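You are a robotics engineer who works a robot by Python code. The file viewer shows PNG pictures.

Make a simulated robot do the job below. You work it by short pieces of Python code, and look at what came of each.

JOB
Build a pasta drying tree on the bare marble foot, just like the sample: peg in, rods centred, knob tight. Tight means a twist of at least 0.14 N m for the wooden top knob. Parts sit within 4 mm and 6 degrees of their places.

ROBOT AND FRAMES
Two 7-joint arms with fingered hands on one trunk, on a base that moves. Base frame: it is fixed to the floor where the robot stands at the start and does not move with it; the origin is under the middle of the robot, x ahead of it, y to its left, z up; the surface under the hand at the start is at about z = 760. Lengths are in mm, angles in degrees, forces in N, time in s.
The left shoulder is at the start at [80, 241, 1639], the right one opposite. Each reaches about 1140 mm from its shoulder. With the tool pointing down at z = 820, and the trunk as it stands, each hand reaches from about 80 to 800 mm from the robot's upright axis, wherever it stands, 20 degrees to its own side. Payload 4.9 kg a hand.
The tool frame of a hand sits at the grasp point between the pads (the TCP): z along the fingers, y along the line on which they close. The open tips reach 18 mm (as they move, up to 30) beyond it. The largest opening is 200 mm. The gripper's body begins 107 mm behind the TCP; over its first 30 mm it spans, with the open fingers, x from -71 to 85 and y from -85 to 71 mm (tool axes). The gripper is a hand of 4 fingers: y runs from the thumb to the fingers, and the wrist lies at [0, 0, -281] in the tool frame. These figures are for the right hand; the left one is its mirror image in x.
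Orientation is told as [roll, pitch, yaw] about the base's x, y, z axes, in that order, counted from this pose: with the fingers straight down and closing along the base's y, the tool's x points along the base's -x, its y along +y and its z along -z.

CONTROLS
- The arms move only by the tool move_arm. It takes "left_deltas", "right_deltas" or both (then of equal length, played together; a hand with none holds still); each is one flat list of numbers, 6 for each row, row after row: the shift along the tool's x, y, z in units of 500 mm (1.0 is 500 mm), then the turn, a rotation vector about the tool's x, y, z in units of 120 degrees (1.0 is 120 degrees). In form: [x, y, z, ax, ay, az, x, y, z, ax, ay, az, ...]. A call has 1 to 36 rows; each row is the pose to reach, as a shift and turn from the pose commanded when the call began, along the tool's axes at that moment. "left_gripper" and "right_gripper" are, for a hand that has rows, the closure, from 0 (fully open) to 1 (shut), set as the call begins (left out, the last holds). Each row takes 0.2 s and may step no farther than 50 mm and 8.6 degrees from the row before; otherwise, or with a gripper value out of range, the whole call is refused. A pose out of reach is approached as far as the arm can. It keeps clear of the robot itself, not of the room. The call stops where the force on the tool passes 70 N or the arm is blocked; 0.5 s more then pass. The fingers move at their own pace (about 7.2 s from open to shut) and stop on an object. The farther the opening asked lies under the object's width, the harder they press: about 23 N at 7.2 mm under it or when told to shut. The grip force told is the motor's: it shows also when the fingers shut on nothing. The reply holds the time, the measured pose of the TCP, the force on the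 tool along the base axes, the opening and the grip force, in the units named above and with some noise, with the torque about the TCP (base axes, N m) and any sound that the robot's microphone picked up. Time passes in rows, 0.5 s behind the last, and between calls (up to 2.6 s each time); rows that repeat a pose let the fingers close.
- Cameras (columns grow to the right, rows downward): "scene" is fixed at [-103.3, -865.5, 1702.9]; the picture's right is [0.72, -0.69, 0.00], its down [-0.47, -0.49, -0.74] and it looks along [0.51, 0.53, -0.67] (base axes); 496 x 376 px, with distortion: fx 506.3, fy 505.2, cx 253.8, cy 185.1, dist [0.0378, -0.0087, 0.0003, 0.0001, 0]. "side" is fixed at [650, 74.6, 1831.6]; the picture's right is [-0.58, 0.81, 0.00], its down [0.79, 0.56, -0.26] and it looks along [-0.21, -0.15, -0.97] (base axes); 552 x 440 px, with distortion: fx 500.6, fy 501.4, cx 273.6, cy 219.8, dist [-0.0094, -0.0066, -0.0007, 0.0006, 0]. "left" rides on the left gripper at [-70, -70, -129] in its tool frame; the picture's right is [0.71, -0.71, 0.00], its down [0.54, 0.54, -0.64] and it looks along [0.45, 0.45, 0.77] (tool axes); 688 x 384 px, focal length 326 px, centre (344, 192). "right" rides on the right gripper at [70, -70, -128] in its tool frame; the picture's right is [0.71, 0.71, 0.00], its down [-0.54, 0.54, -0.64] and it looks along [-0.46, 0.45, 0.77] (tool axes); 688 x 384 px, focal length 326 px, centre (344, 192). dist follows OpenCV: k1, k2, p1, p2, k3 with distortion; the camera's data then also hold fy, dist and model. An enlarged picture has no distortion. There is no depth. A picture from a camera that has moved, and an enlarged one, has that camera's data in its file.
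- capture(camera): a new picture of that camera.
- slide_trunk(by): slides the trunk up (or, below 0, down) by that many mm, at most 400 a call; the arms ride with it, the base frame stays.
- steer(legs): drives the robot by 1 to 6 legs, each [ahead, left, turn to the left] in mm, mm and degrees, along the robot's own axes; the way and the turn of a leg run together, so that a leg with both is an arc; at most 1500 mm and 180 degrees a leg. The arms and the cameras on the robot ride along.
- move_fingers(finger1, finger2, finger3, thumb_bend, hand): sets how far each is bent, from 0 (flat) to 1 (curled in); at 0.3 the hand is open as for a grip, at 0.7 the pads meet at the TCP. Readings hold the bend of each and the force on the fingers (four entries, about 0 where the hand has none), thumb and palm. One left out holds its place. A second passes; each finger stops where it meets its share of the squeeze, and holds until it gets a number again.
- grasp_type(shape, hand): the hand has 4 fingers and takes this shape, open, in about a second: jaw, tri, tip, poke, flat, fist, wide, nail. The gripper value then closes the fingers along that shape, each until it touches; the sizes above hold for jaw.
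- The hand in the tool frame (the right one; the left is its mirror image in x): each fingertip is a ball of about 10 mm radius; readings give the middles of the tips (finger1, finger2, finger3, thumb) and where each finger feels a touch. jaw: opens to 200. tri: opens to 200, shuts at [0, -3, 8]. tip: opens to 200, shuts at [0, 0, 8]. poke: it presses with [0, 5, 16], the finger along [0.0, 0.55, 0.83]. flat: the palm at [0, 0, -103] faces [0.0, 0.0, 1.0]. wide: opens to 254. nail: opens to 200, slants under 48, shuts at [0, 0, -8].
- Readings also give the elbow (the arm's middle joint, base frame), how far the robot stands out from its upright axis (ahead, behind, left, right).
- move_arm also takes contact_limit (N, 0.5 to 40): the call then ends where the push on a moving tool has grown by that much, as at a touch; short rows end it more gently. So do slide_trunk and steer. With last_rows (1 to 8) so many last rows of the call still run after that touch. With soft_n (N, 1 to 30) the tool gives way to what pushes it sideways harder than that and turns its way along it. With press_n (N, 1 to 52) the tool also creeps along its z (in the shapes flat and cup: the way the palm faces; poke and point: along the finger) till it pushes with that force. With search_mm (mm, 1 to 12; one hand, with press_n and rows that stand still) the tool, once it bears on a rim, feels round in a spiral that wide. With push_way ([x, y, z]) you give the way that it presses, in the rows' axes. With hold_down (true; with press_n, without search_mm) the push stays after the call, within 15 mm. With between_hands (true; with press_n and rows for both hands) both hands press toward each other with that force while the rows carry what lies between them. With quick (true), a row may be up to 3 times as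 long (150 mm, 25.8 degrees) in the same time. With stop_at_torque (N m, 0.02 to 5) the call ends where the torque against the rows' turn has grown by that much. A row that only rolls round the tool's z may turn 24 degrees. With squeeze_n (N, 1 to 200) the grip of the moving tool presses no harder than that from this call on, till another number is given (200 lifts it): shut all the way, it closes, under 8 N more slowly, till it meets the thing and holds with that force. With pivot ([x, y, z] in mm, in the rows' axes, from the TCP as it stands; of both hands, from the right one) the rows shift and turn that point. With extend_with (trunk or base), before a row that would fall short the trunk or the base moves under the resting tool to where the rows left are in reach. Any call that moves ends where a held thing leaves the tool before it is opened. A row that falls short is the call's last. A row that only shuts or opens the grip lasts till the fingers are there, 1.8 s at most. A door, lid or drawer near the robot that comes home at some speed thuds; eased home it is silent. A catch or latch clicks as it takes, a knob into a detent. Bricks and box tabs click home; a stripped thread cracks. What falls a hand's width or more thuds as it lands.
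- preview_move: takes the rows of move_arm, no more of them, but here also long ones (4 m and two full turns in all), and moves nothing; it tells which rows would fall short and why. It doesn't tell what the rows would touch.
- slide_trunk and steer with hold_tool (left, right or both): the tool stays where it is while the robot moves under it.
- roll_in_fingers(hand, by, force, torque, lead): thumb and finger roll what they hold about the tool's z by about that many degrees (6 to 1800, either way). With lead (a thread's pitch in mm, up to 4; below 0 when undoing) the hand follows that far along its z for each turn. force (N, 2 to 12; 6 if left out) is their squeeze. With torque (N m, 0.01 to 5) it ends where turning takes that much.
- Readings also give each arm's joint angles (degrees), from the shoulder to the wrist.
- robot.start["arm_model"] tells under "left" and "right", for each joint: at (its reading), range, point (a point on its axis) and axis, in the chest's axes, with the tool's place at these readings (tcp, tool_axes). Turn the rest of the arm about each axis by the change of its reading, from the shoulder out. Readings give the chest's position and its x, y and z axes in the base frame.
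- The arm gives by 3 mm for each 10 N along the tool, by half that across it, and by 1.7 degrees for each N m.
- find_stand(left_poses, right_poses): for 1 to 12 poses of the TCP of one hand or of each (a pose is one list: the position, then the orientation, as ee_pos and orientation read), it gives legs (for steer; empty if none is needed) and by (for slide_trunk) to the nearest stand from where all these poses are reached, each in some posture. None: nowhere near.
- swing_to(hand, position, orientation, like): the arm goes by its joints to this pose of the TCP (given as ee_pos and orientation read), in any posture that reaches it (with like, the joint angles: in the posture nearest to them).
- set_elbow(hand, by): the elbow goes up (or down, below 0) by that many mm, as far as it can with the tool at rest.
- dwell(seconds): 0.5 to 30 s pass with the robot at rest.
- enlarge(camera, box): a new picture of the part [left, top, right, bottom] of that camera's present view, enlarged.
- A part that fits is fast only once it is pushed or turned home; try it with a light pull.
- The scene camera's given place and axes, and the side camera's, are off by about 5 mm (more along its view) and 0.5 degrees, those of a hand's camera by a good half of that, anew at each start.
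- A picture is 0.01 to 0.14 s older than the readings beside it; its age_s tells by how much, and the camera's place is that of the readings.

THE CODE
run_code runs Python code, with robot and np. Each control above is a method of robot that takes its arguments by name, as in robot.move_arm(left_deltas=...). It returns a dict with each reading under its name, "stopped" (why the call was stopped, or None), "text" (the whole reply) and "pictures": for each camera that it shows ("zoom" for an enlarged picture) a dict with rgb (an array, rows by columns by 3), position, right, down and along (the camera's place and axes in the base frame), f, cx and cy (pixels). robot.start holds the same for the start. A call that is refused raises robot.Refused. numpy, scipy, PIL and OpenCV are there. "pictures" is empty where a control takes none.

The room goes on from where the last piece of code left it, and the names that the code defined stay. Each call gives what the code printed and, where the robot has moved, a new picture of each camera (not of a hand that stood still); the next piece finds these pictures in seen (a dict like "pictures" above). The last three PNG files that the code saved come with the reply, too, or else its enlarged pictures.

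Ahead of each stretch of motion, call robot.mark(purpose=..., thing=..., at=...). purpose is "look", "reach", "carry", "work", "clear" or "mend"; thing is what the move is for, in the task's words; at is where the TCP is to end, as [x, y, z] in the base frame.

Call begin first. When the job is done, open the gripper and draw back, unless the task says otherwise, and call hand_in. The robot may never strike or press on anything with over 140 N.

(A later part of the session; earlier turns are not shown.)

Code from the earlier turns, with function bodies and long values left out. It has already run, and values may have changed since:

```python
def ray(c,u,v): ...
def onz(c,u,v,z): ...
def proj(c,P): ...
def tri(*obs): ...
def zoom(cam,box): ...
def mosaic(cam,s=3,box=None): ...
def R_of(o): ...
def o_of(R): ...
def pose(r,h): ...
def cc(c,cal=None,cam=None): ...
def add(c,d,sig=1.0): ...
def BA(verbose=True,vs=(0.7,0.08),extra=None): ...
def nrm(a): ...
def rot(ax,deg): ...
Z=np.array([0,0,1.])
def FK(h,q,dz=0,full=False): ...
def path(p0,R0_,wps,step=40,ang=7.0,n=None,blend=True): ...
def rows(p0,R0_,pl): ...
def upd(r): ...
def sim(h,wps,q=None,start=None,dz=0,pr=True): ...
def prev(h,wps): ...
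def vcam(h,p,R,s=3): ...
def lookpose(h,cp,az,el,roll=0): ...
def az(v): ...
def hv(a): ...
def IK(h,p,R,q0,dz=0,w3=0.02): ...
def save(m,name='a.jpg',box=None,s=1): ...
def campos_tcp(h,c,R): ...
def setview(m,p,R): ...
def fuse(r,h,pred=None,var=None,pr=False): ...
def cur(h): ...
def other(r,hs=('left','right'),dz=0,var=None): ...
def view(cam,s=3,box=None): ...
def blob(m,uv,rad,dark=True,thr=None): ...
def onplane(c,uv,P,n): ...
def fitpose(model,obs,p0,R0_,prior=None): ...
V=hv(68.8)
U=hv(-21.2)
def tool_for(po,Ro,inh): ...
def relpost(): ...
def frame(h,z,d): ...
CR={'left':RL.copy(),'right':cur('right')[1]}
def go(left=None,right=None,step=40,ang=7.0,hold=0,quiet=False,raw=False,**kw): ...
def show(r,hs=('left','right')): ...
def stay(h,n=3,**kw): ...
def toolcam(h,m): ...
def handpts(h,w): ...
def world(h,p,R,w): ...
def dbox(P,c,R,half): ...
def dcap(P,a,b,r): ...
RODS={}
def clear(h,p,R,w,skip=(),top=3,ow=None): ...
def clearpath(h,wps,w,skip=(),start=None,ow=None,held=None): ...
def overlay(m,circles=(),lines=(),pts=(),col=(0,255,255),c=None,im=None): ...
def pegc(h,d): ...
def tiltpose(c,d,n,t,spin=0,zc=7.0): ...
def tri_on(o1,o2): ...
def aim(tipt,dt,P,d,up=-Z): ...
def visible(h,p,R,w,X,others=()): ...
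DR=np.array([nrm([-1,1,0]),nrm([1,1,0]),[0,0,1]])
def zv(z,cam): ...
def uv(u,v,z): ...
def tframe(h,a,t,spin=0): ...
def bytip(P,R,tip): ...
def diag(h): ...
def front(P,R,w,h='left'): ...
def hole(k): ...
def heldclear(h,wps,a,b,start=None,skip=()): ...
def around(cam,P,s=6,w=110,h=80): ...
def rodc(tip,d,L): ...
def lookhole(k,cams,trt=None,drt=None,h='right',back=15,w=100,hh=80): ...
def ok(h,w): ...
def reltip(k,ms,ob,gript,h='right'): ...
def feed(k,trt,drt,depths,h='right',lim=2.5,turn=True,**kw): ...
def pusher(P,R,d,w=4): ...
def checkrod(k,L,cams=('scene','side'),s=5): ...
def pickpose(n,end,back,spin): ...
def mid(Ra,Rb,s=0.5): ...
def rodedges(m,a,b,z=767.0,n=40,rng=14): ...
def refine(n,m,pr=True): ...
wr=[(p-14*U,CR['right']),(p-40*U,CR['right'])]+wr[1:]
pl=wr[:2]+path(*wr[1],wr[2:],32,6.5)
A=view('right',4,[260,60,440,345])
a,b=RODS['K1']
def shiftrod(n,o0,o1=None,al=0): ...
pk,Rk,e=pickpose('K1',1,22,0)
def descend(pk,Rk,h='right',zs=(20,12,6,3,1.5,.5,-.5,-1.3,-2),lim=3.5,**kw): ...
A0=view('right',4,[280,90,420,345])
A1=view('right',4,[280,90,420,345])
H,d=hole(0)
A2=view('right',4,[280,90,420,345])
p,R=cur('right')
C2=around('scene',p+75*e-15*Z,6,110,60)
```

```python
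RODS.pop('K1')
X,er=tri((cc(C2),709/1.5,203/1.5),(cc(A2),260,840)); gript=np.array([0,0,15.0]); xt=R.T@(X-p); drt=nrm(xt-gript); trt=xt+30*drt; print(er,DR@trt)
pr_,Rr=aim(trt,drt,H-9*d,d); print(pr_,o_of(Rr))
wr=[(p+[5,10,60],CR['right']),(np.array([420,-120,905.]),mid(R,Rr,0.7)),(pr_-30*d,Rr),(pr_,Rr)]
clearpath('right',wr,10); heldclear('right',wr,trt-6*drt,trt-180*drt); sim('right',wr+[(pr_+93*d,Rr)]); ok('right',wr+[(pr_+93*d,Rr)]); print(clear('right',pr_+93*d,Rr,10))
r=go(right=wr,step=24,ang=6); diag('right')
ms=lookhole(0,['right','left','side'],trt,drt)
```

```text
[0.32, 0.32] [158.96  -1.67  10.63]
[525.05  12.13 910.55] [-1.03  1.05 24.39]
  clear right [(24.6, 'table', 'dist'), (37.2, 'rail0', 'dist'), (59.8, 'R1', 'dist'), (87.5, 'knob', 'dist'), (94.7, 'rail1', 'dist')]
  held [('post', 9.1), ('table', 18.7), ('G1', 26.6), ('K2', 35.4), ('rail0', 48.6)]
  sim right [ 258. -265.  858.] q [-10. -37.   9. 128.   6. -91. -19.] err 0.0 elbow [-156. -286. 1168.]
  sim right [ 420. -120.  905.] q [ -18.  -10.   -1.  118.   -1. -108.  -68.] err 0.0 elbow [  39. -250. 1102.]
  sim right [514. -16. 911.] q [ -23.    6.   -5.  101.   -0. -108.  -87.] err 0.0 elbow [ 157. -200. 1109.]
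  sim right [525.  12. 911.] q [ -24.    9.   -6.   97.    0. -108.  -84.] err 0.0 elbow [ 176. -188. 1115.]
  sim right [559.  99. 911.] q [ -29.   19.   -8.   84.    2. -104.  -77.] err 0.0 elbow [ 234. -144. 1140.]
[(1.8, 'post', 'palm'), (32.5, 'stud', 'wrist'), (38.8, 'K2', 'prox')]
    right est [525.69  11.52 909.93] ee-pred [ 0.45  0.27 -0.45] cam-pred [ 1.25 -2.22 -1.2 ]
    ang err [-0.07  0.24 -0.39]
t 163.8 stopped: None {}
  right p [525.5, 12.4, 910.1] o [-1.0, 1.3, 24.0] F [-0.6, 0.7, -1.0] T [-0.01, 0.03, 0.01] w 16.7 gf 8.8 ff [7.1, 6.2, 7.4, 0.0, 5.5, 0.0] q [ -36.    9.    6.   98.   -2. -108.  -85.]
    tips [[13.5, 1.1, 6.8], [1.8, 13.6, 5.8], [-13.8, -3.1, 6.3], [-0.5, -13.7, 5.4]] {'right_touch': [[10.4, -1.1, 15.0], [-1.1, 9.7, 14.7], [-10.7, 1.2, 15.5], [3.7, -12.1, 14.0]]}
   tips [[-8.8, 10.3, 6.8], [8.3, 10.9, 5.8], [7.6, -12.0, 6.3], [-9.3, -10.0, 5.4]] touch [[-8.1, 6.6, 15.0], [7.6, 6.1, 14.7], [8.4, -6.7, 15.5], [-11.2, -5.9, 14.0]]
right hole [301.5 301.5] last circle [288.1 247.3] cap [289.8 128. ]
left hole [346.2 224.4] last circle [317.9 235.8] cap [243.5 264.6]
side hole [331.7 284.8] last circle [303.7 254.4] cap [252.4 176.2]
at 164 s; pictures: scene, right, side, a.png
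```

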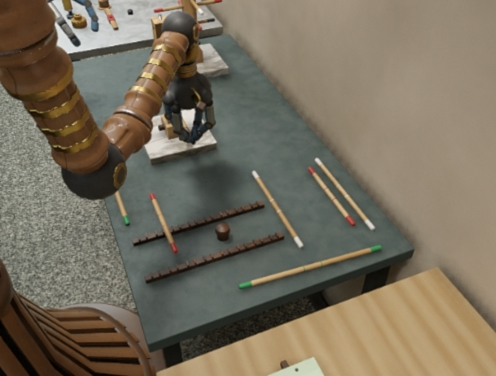

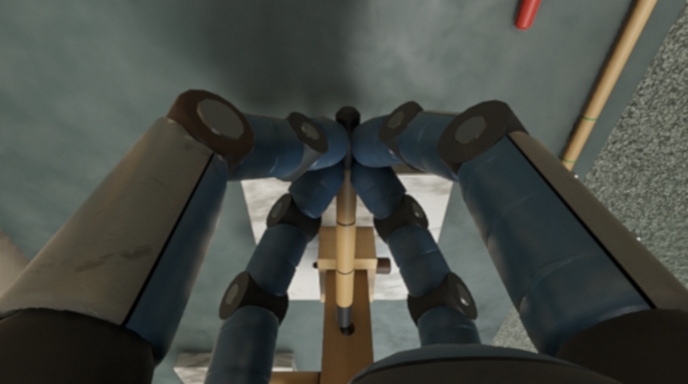

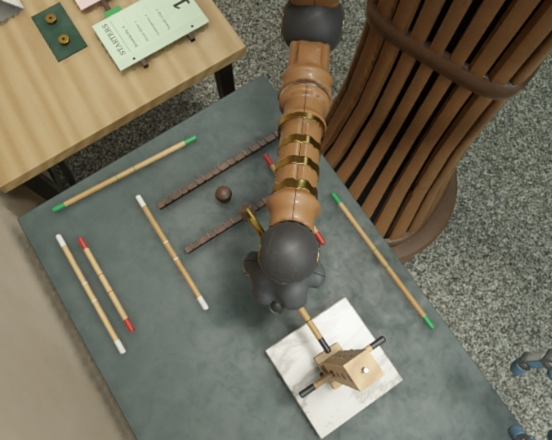

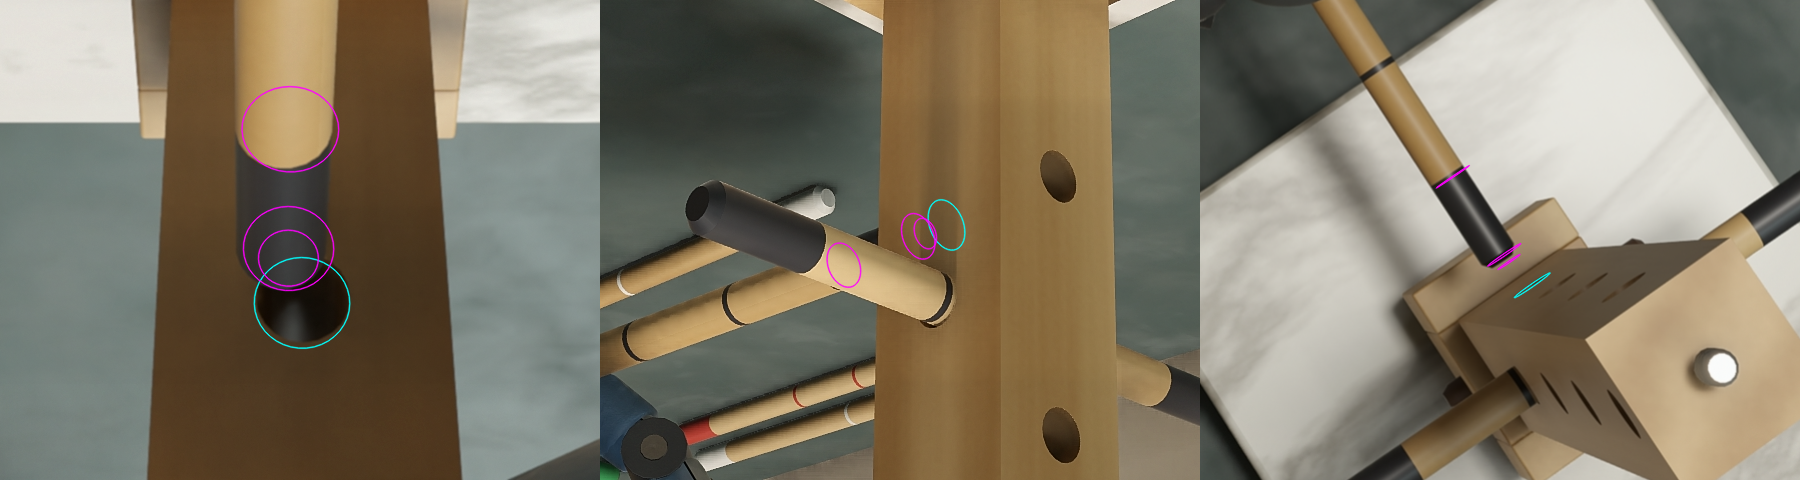

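```python
cl=cc(ms['left']); dl=np.array([458,176])-proj(cl,H+40*d); print(dl)
trt,drt=reltip(0,ms,{'right':((299.5,297),{2.5:(281.5,243),30:(284,124)}),'left':(proj(cl,H)+dl,{68:(139,302),112:(39,341)}),'side':((331,285),{2.5:(298,255),30:(247,177),68:(177,70)})},gript)
robot.mark(purpose='work',thing='second black-tipped rod',at=(pr_+93*d).round().tolist())
r=feed(0,trt,drt,[-7,-4,-1.5,1,3,6,9,13,18,23,28,33,38,43,48,53,58,63,68,73,78,81,82],turn=False)
z=zoom('side',[280,300,410,404])
```

```text
[-9.05 -1.31]
tip-hole (along,left,up) [-10.14  -2.65  -0.48] dir [-0.68  0.05] len 158.3 res [-0.8  0.3 -0.9 -0.6  0.4  0.3  0.4 -0.3  1.  -0.7  1.1 -1.   1.5 -0.8]
    right est [556.09  97.72 910.14] ee-pred [-0.64 -0.99 -0.87] cam-pred [-0.98 -1.42 -0.58]
    ang err [ 0.08  0.13 -0.2 ]
t 168.7 stopped: None {}
  right p [555.9, 97.4, 909.7] o [-0.9, 1.2, 24.1] F [0.0, -0.3, -0.5] T [-0.03, 0.03, 0.0] w 16.7 gf 9.0 ff [7.0, 6.2, 7.3, 0.0, 5.0, 0.0] q [ -38.   18.    4.   86.   -2. -105.  -80.]
    tips [[13.5, 1.1, 6.8], [1.8, 13.6, 5.8], [-13.8, -3.1, 6.3], [-0.5, -13.7, 5.4]] {'right_touch': [[9.5, -0.7, 14.5], [-0.7, 10.3, 12.5], [-9.8, 1.7, 14.5], [2.8, -12.3, 14.0]]}
   tips [[-8.8, 10.3, 6.8], [8.3, 10.9, 5.8], [7.6, -12.0, 6.3], [-9.3, -10.0, 5.4]] touch [[-7.2, 6.2, 14.5], [7.8, 6.8, 12.5], [8.1, -5.7, 14.5], [-10.7, -6.7, 14.0]]
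tip now [81.26  0.44  0.1 ] dir [-0.59  0.29]
at 169 s; pictures: scene, right, side, 913_zoom.png
```

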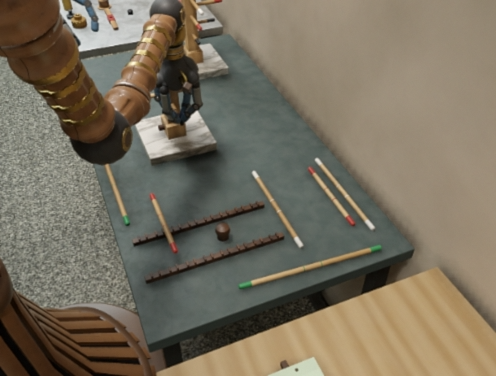

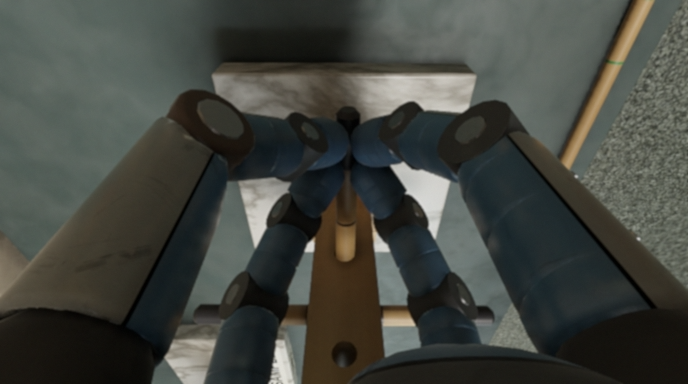

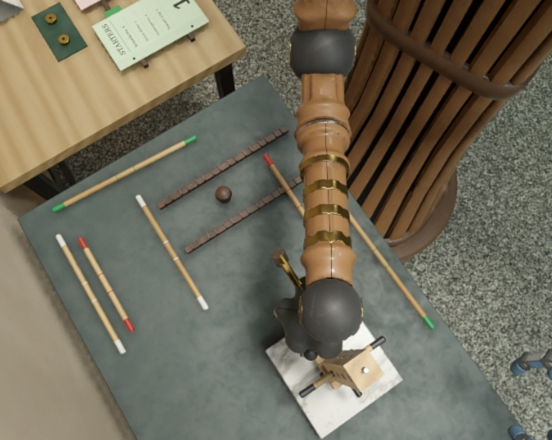

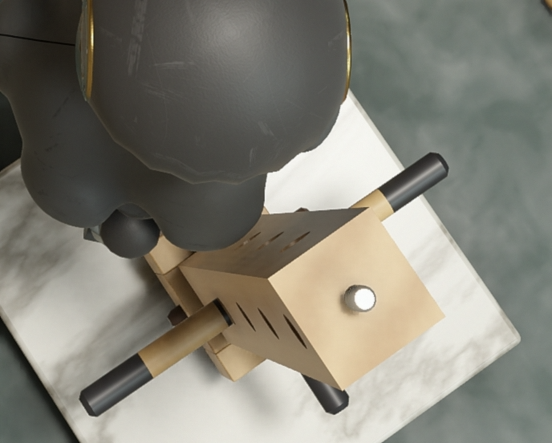

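```python
H,d=hole(0); p,R=cur('right'); endp=H-(180-81.3)*d; lat_=np.cross(Z,d)
Rp_=frame('right',-Z,d); pb=pusher(endp-16*d+0.7*lat_-1*Z,Rp_,d)
pl=[pusher(H+s*d+z_*Z+0.5*lat_,Rp_,d) for s,z_ in[(-111,-1.5),(-107,-1.6),(-102,-1.6),(-97,-1.4),(-92,-1.2),(-87,-1),(-83,-.8),(-80.5,-.7),(-79,-.7)]]
robot.mark(purpose='work',thing='second black-tipped rod',at=pl[-1][0].round().tolist())
r=stay('right',1,right_gripper=0.86,squeeze_n=200)
r=go(right=[(p+7*Z-4*d,Rp_),(p+10*Z-18*d,Rp_),(p+10*Z-33*d,Rp_),(pb[0]+14*Z,Rp_),(pb[0]+5*Z,Rp_),pb],raw=True,right_gripper=0.98)
r=go(right=pl,raw=True,contact_limit=3)
RODS['K1']=[H-70*d,H+110*d]
ms=checkrod(0,180,('left','side'))
```

```text
t 170.4 stopped: None {}
  right p [555.8, 97.1, 910.0] o [-0.9, 1.2, 24.1] F [-0.3, 0.0, 0.0] T [0.01, 0.01, 0.03] w 27.3 gf 0.0 ff [0.0, 0.0, 0.0, 0.0, 0.0, 0.0] q [ -38.   18.    4.   86.   -2. -105.  -80.]
    tips [[23.8, -0.6, 7.6], [0.2, 24.7, 7.8], [-24.1, 0.1, 9.6], [-0.1, -23.9, 7.9]] {'right_mean force': [-0.01, -0.16, -0.02]}
    right est [540.64  53.55 902.8 ] ee-pred [ 0.53 -0.73  0.76] cam-pred [ 0.32 -0.69 -0.12]
    ang err [-0.21  0.23  0.3 ]
t 172.1 stopped: None {}
  right p [541.0, 53.1, 903.4] o [-0.1, 0.3, 24.1] F [0.0, -1.0, 1.0] T [0.03, 0.02, 0.0] w 2.7 gf 0.1 ff [0.1, 0.0, 0.0, 0.1, 0.0, 0.0] q [ -36.   12.    4.   92.   -1. -105.  -82.]
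    tips [[12.9, 0.6, 8.8], [0.4, 12.8, 8.8], [-13.5, 0.0, 9.2], [0.0, -12.4, 8.9]] {}
    right est [553.5   87.32 903.16] ee-pred [0.13 0.46 0.8 ] cam-pred [-0.64  1.16 -0.16]
    ang err [ 0.13 -0.05 -0.2 ]
t 174.4 stopped: None {}
  right p [553.7, 87.5, 903.8] o [0.1, -0.1, 23.6] F [0.1, -0.4, -0.7] T [-0.02, -0.02, 0.0] w 3.2 gf 0.1 ff [0.0, 0.0, 0.0, 0.0, 0.0, 0.0] q [ -40.   16.    6.   88.   -2. -103.  -80.]
    tips [[12.9, 0.6, 8.8], [0.1, 12.9, 8.4], [-13.5, 0.0, 9.2], [0.0, -12.4, 8.9]] {}
at 174 s; pictures: scene, right, side, a.png
```

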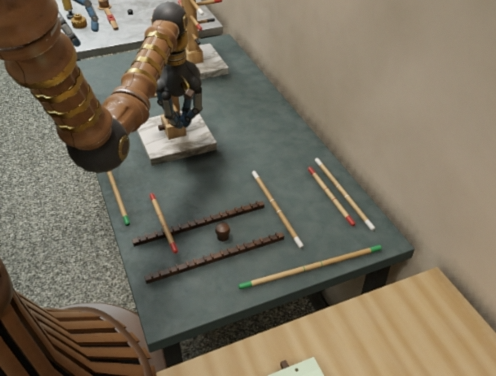

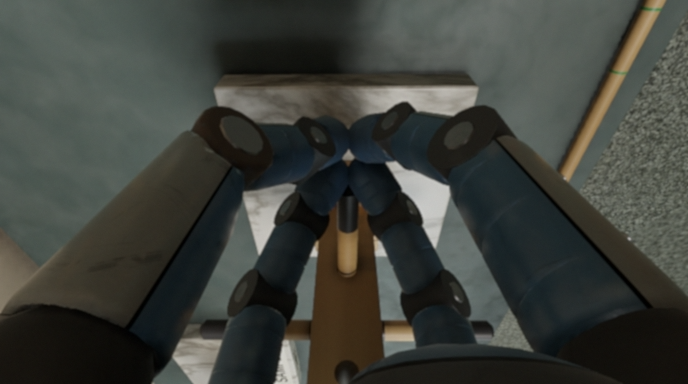

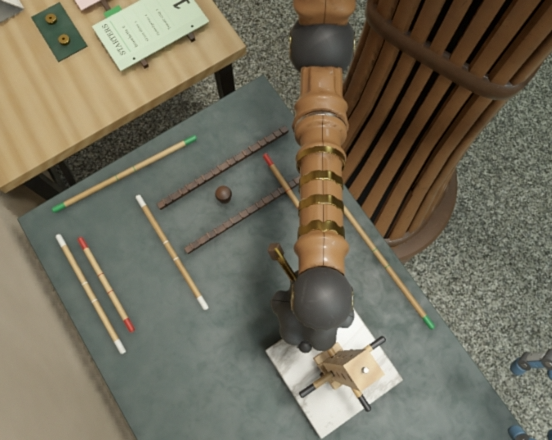

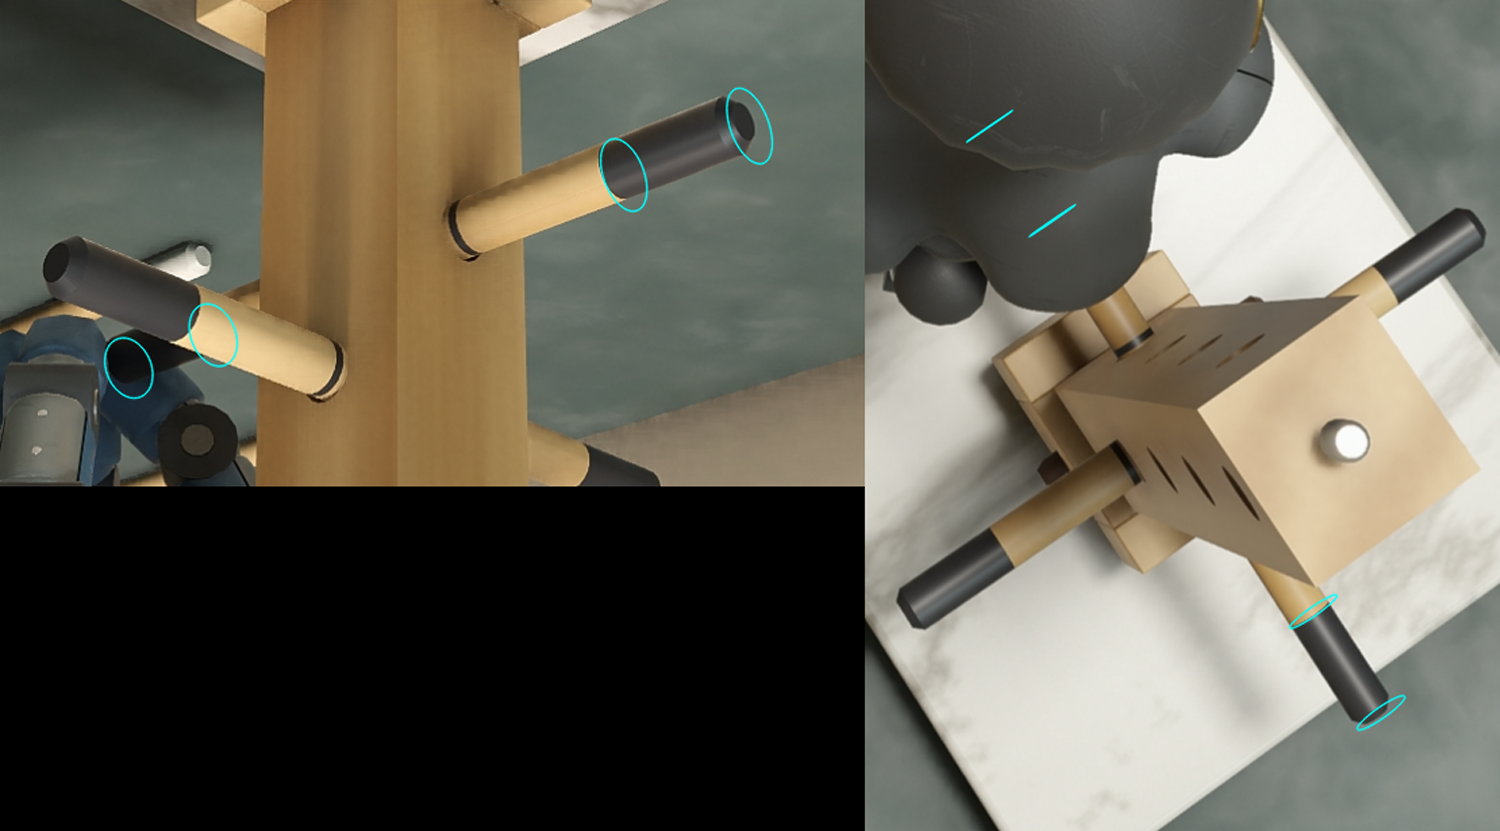

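```python
a,b=RODS['R1']; e=nrm(b-a); print(a,b,np.degrees(np.arcsin(e[2])))
zt=nrm(-Z-e*(-Z@e)); Rk=frame('right',zt,e); pk=a+22*e-10*zt
p,R=cur('right'); wr=[(p-14*V,CR['right']),(p-40*V,CR['right']),(pk+[25,25,75],Rk),(pk-25*zt,Rk)]
clearpath('right',wr,34); print(clear('right',pk,Rk,36)); ok('right',wr+[(pk,Rk)])
robot.mark(purpose='reach',thing='red-tipped rod on the rack',at=pk.round().tolist())
r=go(right=wr[:2]+path(*wr[1],wr[2:],32,6.5),raw=True,right_gripper=0.82)
A=view('right',4,[260,40,440,345]); C=around('scene',a+60*e,6,90,80); res=refine('R1',A); res2=refine('R1',C)
cir=[(a+s*e,e,6) for s in(2.5,30,98,142,210)]
save(overlay(A,cir),'a.png',s=0.7); save(overlay(C,cir),'b.png')
```

```text
[ 304.51 -191.04  792.76] [392.27  31.11 769.35] -5.599026883479473
  clear right [(4.3, 'K1', 'dist'), (16.1, 'R1', 'dist'), (24.0, 'post', 'palm'), (42.6, 'rail0', 'dist'), (42.8, 'rail1', 'dist')]
[(2.9, 'R1', 'dist'), (20.2, 'table', 'dist'), (23.1, 'rail0', 'dist')]
    right est [ 313.79 -168.36  824.65] ee-pred [-0.31 -0.9  -1.05] cam-pred [ 0.41 -1.35 -0.94]
    ang err [ 0.12 -0.12  0.19]
t 177.8 stopped: None {}
  right p [313.5, -168.4, 824.4] o [-3.9, 3.8, 23.5] F [0.5, -0.5, -0.2] T [0.03, 0.0, -0.02] w 35.6 gf 0.1 ff [0.1, 0.0, 0.0, 0.0, 0.0, 0.0] q [-36. -26.   9. 118.   0. -96. -86.]
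    tips [[27.6, 0.0, 7.3], [0.9, 28.5, 7.6], [-27.8, -0.3, 7.6], [-0.2, -26.6, 7.7]] {}
R1 right edges 38 s 34.0 206.0 offset ends [-0.25 -0.49] rms 0.07 width 11.9
R1 scene edges 20 s 38.0 140.0 offset ends [0.05 0.36] rms 0.22 width 12.2
at 178 s; pictures: scene, right, side, a.png, b.png
```

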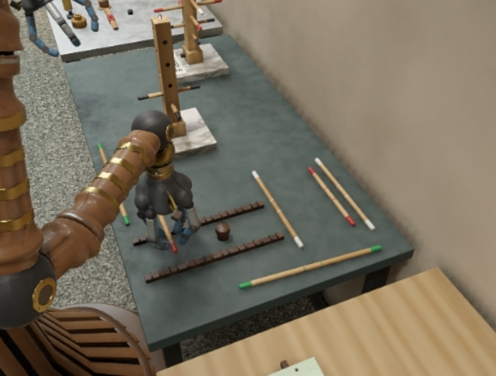

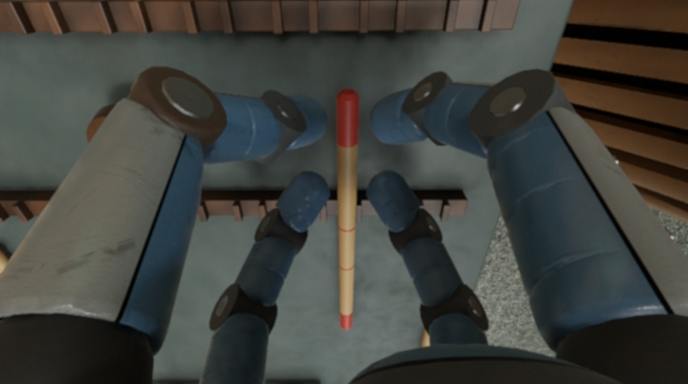

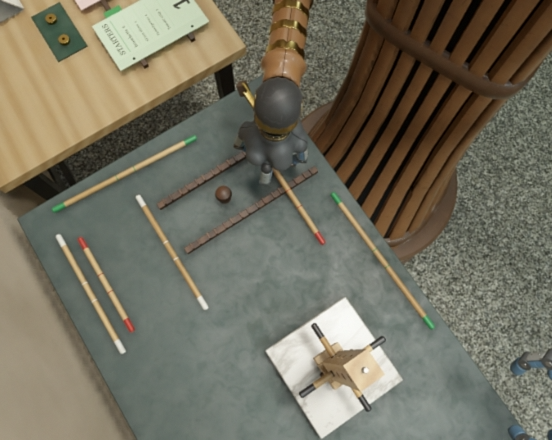

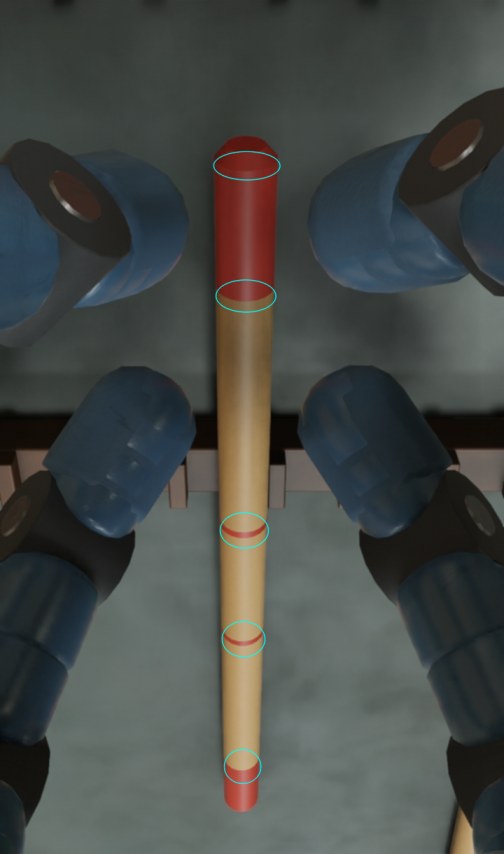

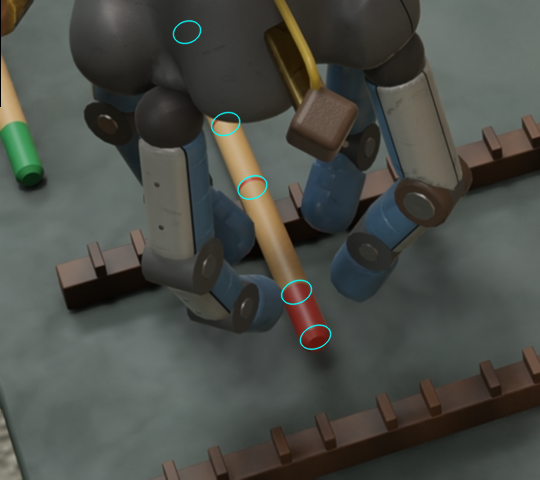

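```python
RODS['R1']=[x-2.8*Z for x in RODS['R1']]; shiftrod('R1',-0.4); a,b=RODS['R1']; pk=a+22*e-9.8*zt
r=go(right=[(pk-s*zt,Rk) for s in(20,11,4,1,0)],raw=True)
A0=view('right',4,[280,90,420,380]); C0=around('scene',a+40*e,6,83,63)
r=stay('right',2,right_gripper=1.0,squeeze_n=10); diag('right')
A1=view('right',4,[280,90,420,380])
save(np.hstack([overlay(A0,[(a+s*e,e,6) for s in(2.5,30,98,142,210)]),A1['rgb']]),'a.png',s=0.8)
```

```text
right est [ 313.36 -169.76  798.41] ee-pred [0.42 0.24 1.63] cam-pred [-0.19  0.54  1.83]
    ang err [ 0.    0.16 -0.11]
t 179.2 stopped: None {}
  right p [313.7, -169.7, 799.2] o [-3.9, 4.1, 23.2] F [0.0, -0.1, 0.5] T [-0.02, -0.04, 0.01] w 35.6 gf 0.2 ff [0.0, 0.0, 0.1, 0.0, 0.0, 0.0] q [-36. -26.   9. 114.   0. -93. -85.]
    tips [[27.6, 0.0, 7.3], [0.9, 28.5, 7.6], [-27.8, -0.3, 7.6], [-0.2, -26.6, 7.7]] {}
t 181.8 stopped: stopped in row 2 (right hand): the held thing left the tool; the commanded pose is now the measured one {'stopped in row 2 (right hand)': 'the held thing left the tool; the commanded pose is now the measured one'}
  right p [313.8, -169.6, 799.2] o [-3.9, 4.1, 23.2] F [0.1, -0.4, 0.1] T [-0.05, 0.03, -0.01] w 15.2 gf 10.2 ff [0.0, 9.8, 10.8, 0.1, 0.0, 0.1] q [-36. -26.   9. 114.   0. -93. -85.]
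    tips [[11.3, -0.6, 3.9], [3.2, 11.6, 7.2], [-12.1, -3.3, 6.3], [0.2, -12.5, 5.6]] {'right_mean force': [0.1, -0.07, 0.04], 'right_touch': [None, [1.1, 9.5, 12.8], [-9.0, -1.4, 14.7], None]}
   tips [[-8.4, 7.6, 3.9], [5.9, 10.5, 7.2], [6.2, -10.9, 6.3], [-9.0, -8.7, 5.6]] touch [None, [5.9, 7.5, 12.8], [5.4, -7.4, 14.7], None]
at 183 s; pictures: scene, right, side, a.png
```

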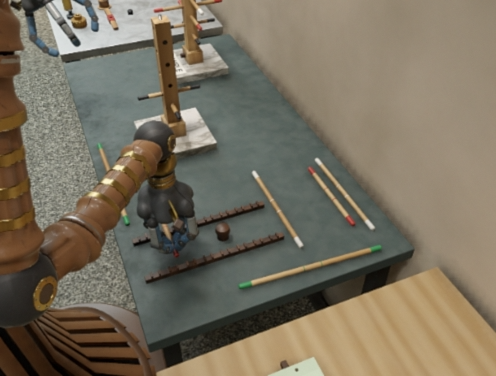

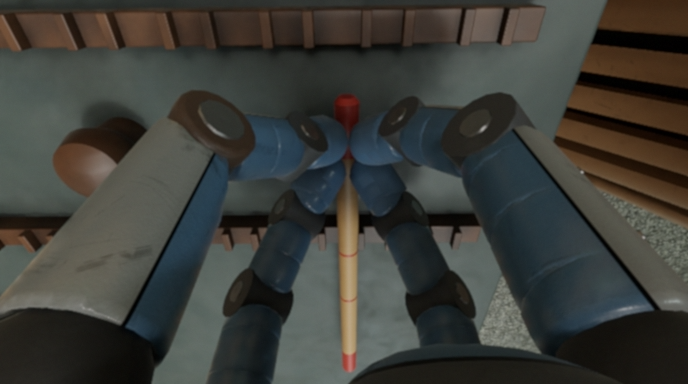

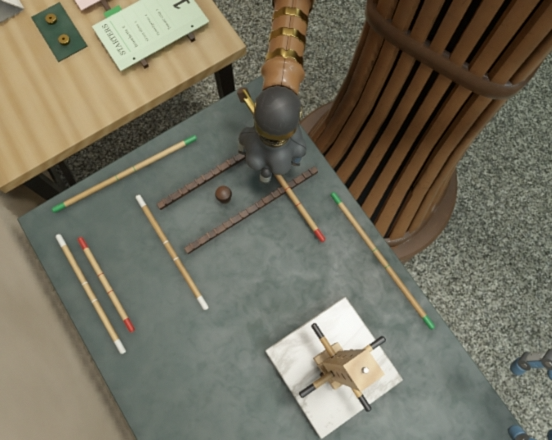

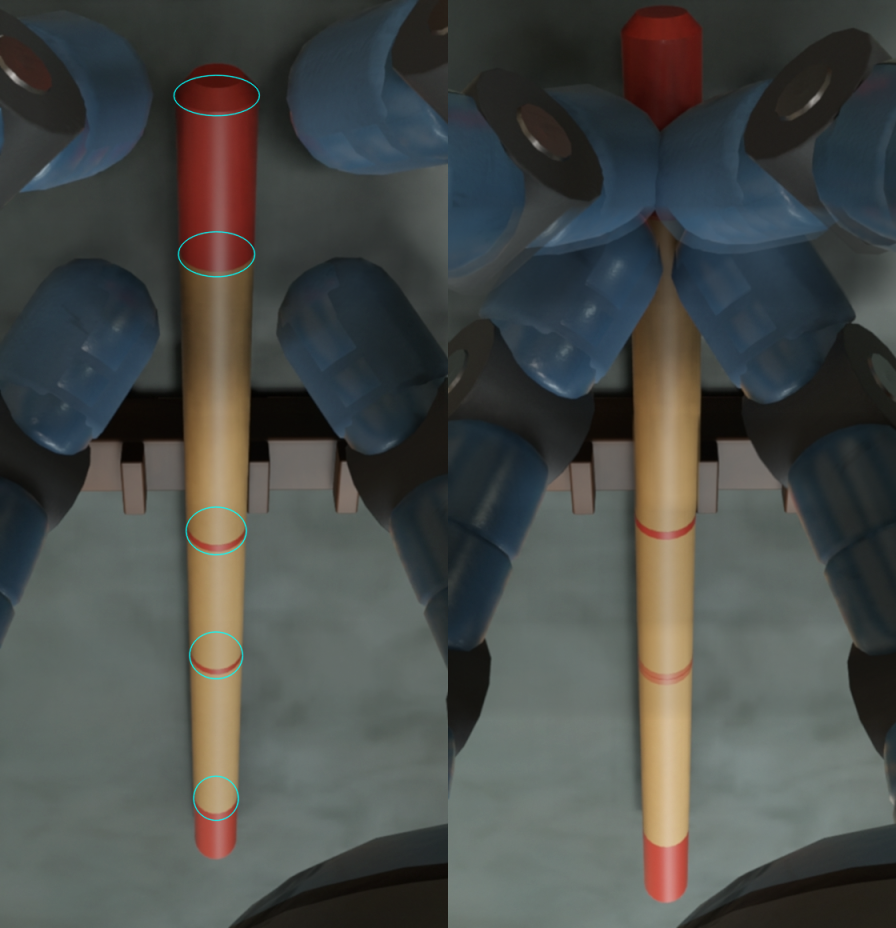

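```python
a,b=RODS['R1']; e2=-e; zt2=nrm(-Z-e2*(-Z@e2)); Rk=frame('right',zt2,rot(Z,90)@(e2*[1,1,0])); pk=b+26*e2-11*zt2
robot.mark(purpose='mend',thing='red-tipped rod on the rack',at=pk.round().tolist())
r=stay('right',1,right_gripper=0.82)
p,R=cur('right'); wr=[(p+32*Z,CR['right']),(pk+[-15,-40,48],Rk),(pk-28*zt2,Rk)]
clearpath('right',wr,36); ok('right',wr+[(pk,Rk)]); print(clear('right',pk,Rk,36))
r=go(right=wr,step=24,ang=7.5)
A=view('right',3,[0,60,460,220]); C=view('scene',5,[130,180,200,265]); 
cir=[(a+s*e,e,6) for s in(2.5,30,98,142,210,237.5)]
save(overlay(A,cir),'a.png'); save(overlay(C,cir),'b.png',s=1.5)
```

```text
t 183.7 stopped: None {}
  right p [313.8, -169.6, 799.3] o [-3.9, 4.0, 23.2] F [0.4, -0.1, 0.9] T [-0.04, -0.02, 0.06] w 37.1 gf 0.1 ff [0.0, 0.0, 0.1, 0.0, 0.1, 0.0] q [-36. -26.   9. 114.   0. -93. -85.]
    tips [[27.8, -1.0, 8.5], [-0.2, 28.5, 8.5], [-27.6, -0.2, 7.6], [0.0, -27.1, 7.3]] {'right_mean force': [-0.21, -0.31, -0.09]}
  clear right [(4.5, 'R1', 'dist'), (23.8, 'table', 'dist'), (25.5, 'rail0', 'dist'), (29.7, 'rail1', 'dist'), (53.3, 'G2', 'dist')]
[(-0.4, 'table', 'dist'), (3.0, 'R1', 'dist'), (38.7, 'G2', 'mid')]
    right est [385.02  10.21 807.47] ee-pred [ 1.17 -1.33 -0.9 ] cam-pred [ 0.24  1.08 -0.39]
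    ang err [-0.28  0.03  0.01]
t 187.6 stopped: None {}
  right p [385.7, 9.1, 807.0] o [-4.1, -4.2, -66.4] F [-0.3, -0.5, 0.2] T [0.0, 0.02, 0.0] w 37.1 gf 0.1 ff [0.1, 0.1, 0.0, 0.1, 0.0, 0.0] q [-22.  -5. -18.  99.  -4. -99.  16.]
    tips [[27.8, -1.0, 8.5], [-0.2, 28.5, 8.5], [-27.6, -0.2, 7.6], [0.0, -27.1, 7.3]] {}
at 188 s; pictures: scene, right, side, a.png, b.png
```

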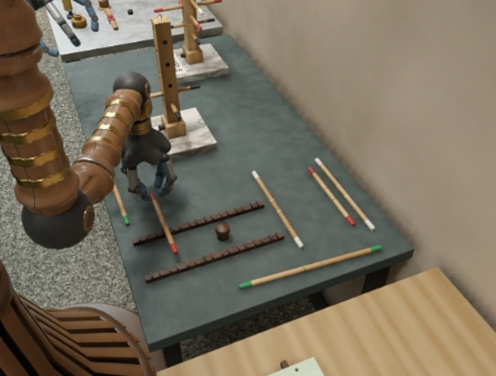

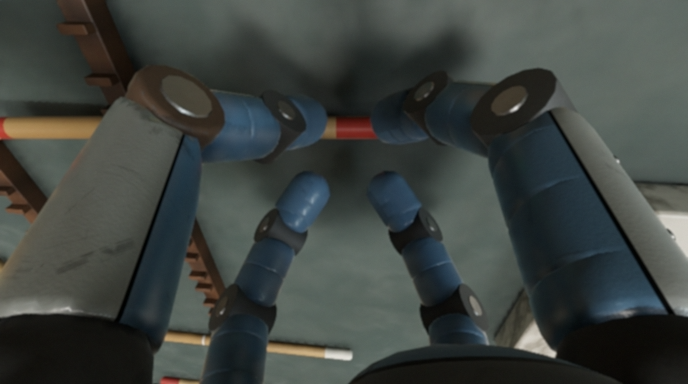

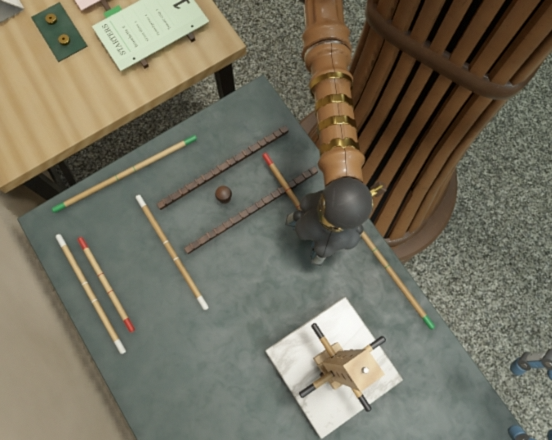

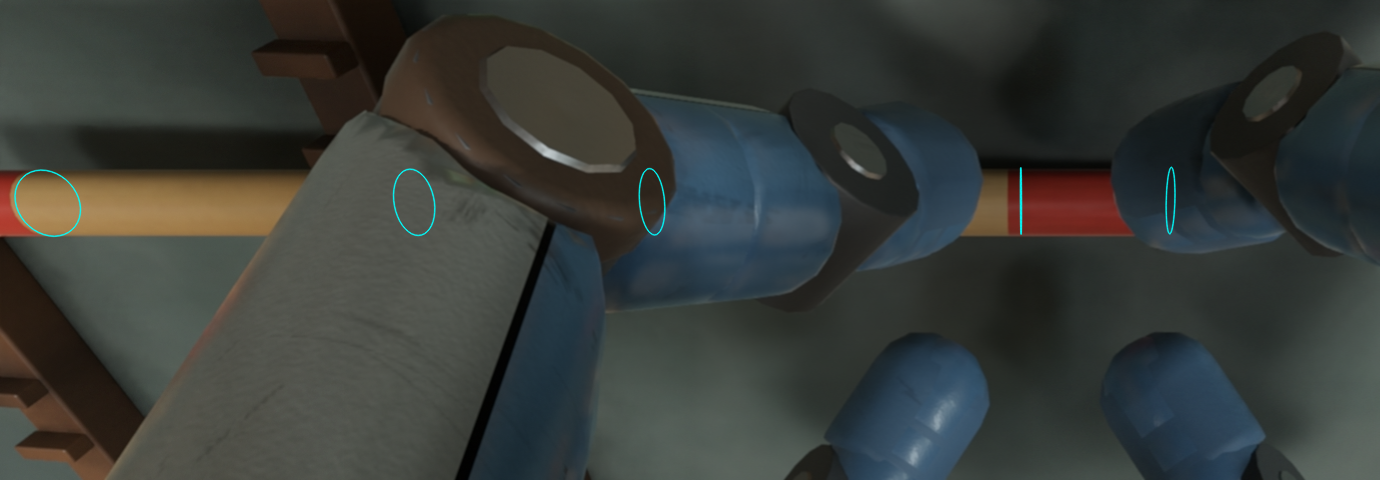

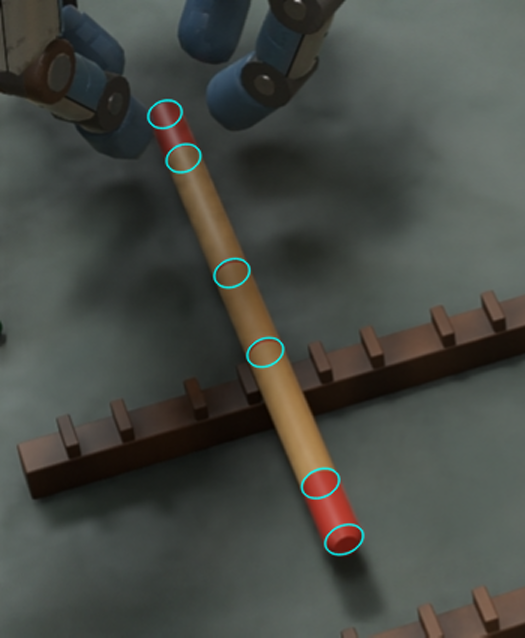

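```python
import inspect
print(cur('right'))
print(pk, Rk)
print(RODS)
```

```text
(array([385.02,  10.21, 807.47]), array([[-0.4 ,  0.92, -0.04],
       [ 0.91,  0.39, -0.1 ],
       [-0.07, -0.07, -0.99]]))
[383.52   7.89 780.03] [[-0.4   0.92 -0.04]
 [ 0.91  0.39 -0.09]
 [-0.07 -0.07 -1.  ]]
{'G1': [array([ 679.  , -503.93,  767.31]), array([ 352.77, -351.7 ,  767.62])], 'G2': [array([285.19, -18.27, 767.67]), array([409.03, 319.75, 767.36])], 'W1': [array([ 543.01, -370.85,  768.15]), array([651.72, -91.24, 768.19])], 'W2': [array([ 713.94, -455.98,  767.78]), array([ 822.95, -176.49,  767.5 ])], 'R1': [array([ 304.88, -191.19,  789.96]), array([392.64,  30.96, 766.55])], 'R2': [array([ 690.32, -413.31,  767.7 ]), array([ 778.16, -189.96,  767.69])], 'peg': [array([548.61, 204.26, 814.99]), array([626.93, 173.88, 814.99])], 'K2': [array([509.08, 219.52, 928.2 ]), array([676.9 , 154.43, 927.57])], 'K1': [array([560.36, 103.16, 895.73]), array([625.45, 270.98, 896.04])]}
at 188 s; pictures: none, as the robot has not moved
```

```python
ims=[robot.capture(camera=c)['pictures'][c]['rgb'] for c in ('scene','side','right','left')]
from PIL import Image
Image.fromarray(ims[0]).resize((992,752),Image.LANCZOS).save('a.png')
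Image.fromarray(ims[1]).resize((1104,880),Image.LANCZOS).save('b.png')
Image.fromarray(np.vstack([ims[2],ims[3]])).save('c.png')
```

```text
at 188 s; pictures: a.png, b.png, c.png
```

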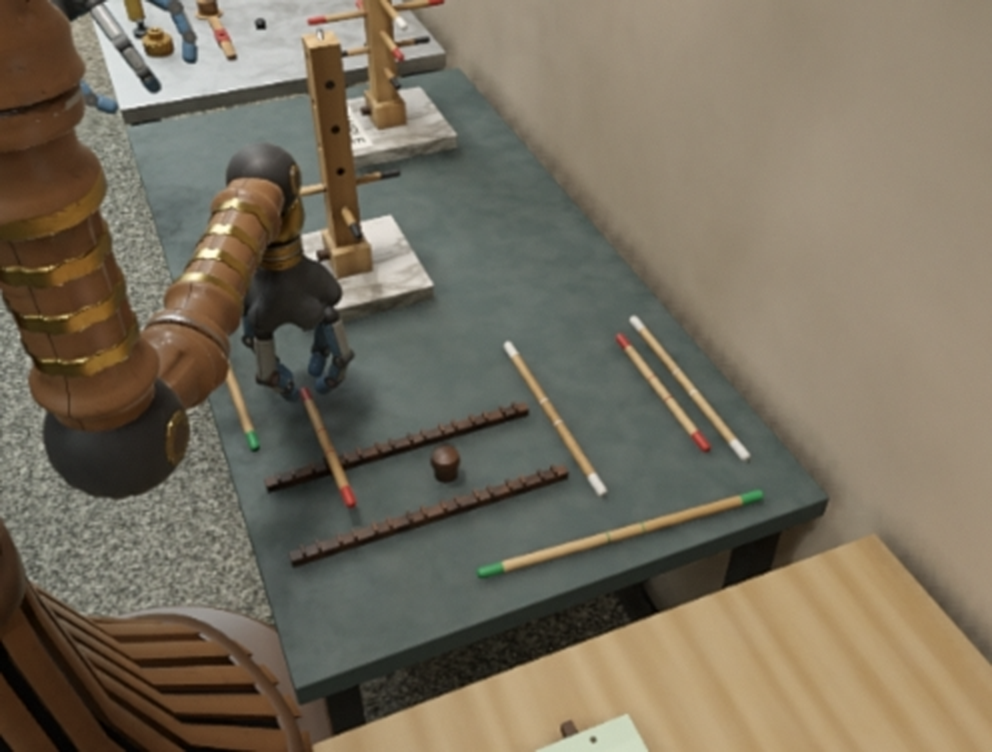

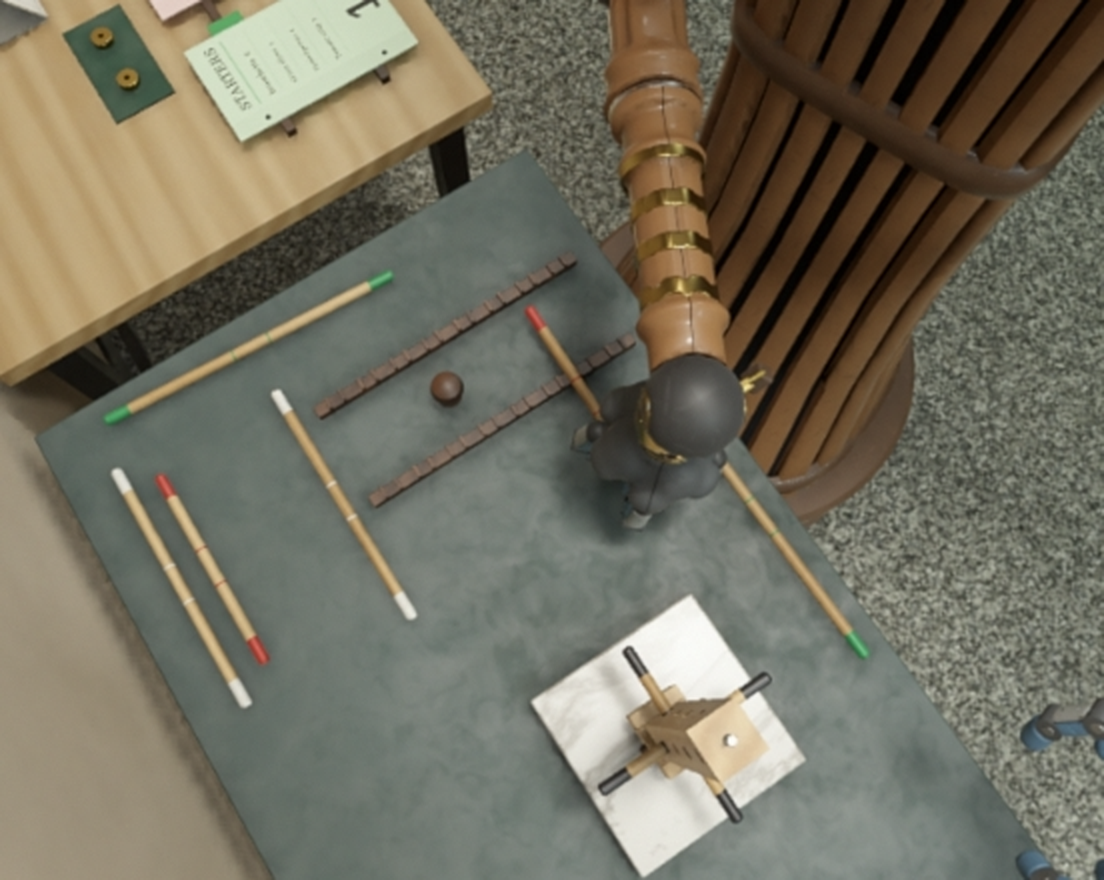

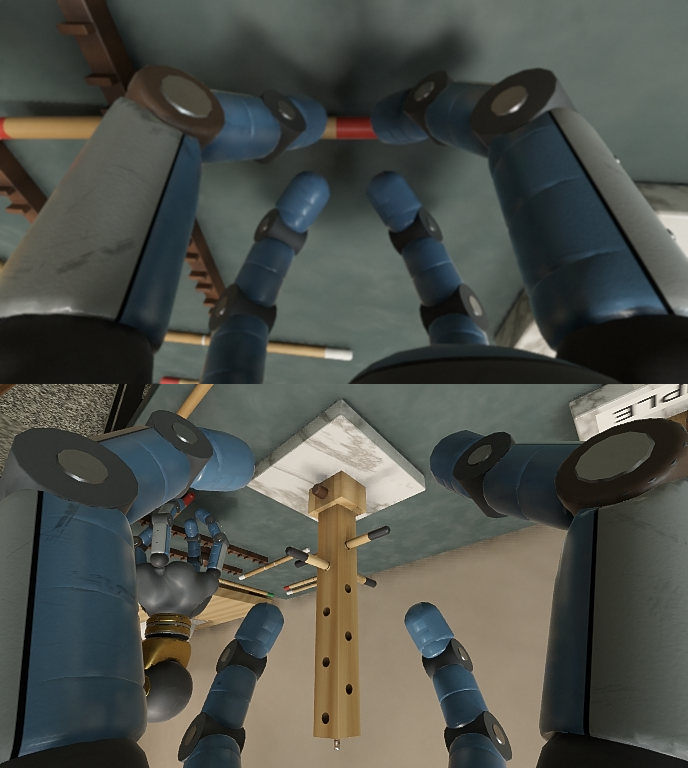

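```python
robot.mark(purpose='reach',thing='red rod',at=pk.round().tolist())
pk=pk+1.0*e2*[1,1,0]
r=descend(pk,Rk); diag('right')
print(r['stopped'])
r=stay('right',2,right_gripper=1.0,squeeze_n=9); diag('right')
```

```text
right est [382.47   7.73 782.04] ee-pred [0.04 0.43 3.77] cam-pred [-1.79  1.26  4.4 ]
    ang err [-0.05  0.01  0.22]
t 190.0 stopped: stopped in row 8 (right hand): the force on the tool changed by as much as was asked; the commanded pose now lies on the row's line, as far along as the tool got {'stopped in row 8 (right hand)': "the force on the tool changed by as much as was asked; the commanded pose now lies on the row's line, as far along as the tool got"}
  right p [383.2, 7.4, 781.8] o [-4.0, -4.0, -66.2] F [-0.5, 0.5, 0.8] T [0.01, 0.01, 0.01] w 37.2 gf 0.1 ff [0.0, 0.0, 0.0, 0.0, 0.1, 0.1] q [-22.  -6. -17.  96.  -4. -95.  16.]
    tips [[27.8, -1.0, 8.5], [-0.2, 28.5, 8.5], [-27.6, -0.2, 7.6], [0.0, -27.1, 7.3]] {}
   tips [[-20.4, 19.0, 8.5], [20.3, 20.0, 8.5], [19.4, -19.7, 7.6], [-19.2, -19.2, 7.3]] touch []
stopped in row 8 (right hand): the force on the tool changed by as much as was asked; the commanded pose now lies on the row's line, as far along as the tool got
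t 191.8 stopped: None {}
  right p [382.9, 7.2, 782.5] o [-3.9, -4.1, -66.3] F [0.2, -0.5, 3.6] T [0.01, -0.01, -0.01] w 17.2 gf 5.6 ff [3.5, 4.1, 2.8, 0.0, 3.3, 0.0] q [-22.  -6. -17.  96.  -4. -95.  16.]
    tips [[14.4, -1.3, 7.4], [-1.6, 15.2, 7.1], [-15.4, 1.3, 5.9], [0.2, -15.8, 6.7]] {'right_mean force': [0.0, 0.26, 1.76], 'right_touch': [[9.6, 3.3, 11.6], [2.5, 9.9, 10.9], [-11.2, -2.7, 10.8], [-5.2, -11.2, 11.9]]}
   tips [[-11.1, 9.3, 7.4], [11.9, 9.6, 7.1], [11.8, -10.0, 5.9], [-11.3, -11.0, 6.7]] touch [[-4.5, 9.1, 11.6], [5.2, 8.8, 10.9], [6.0, -9.8, 10.8], [-4.2, -11.6, 11.9]]
at 192 s; pictures: scene, right, side
```

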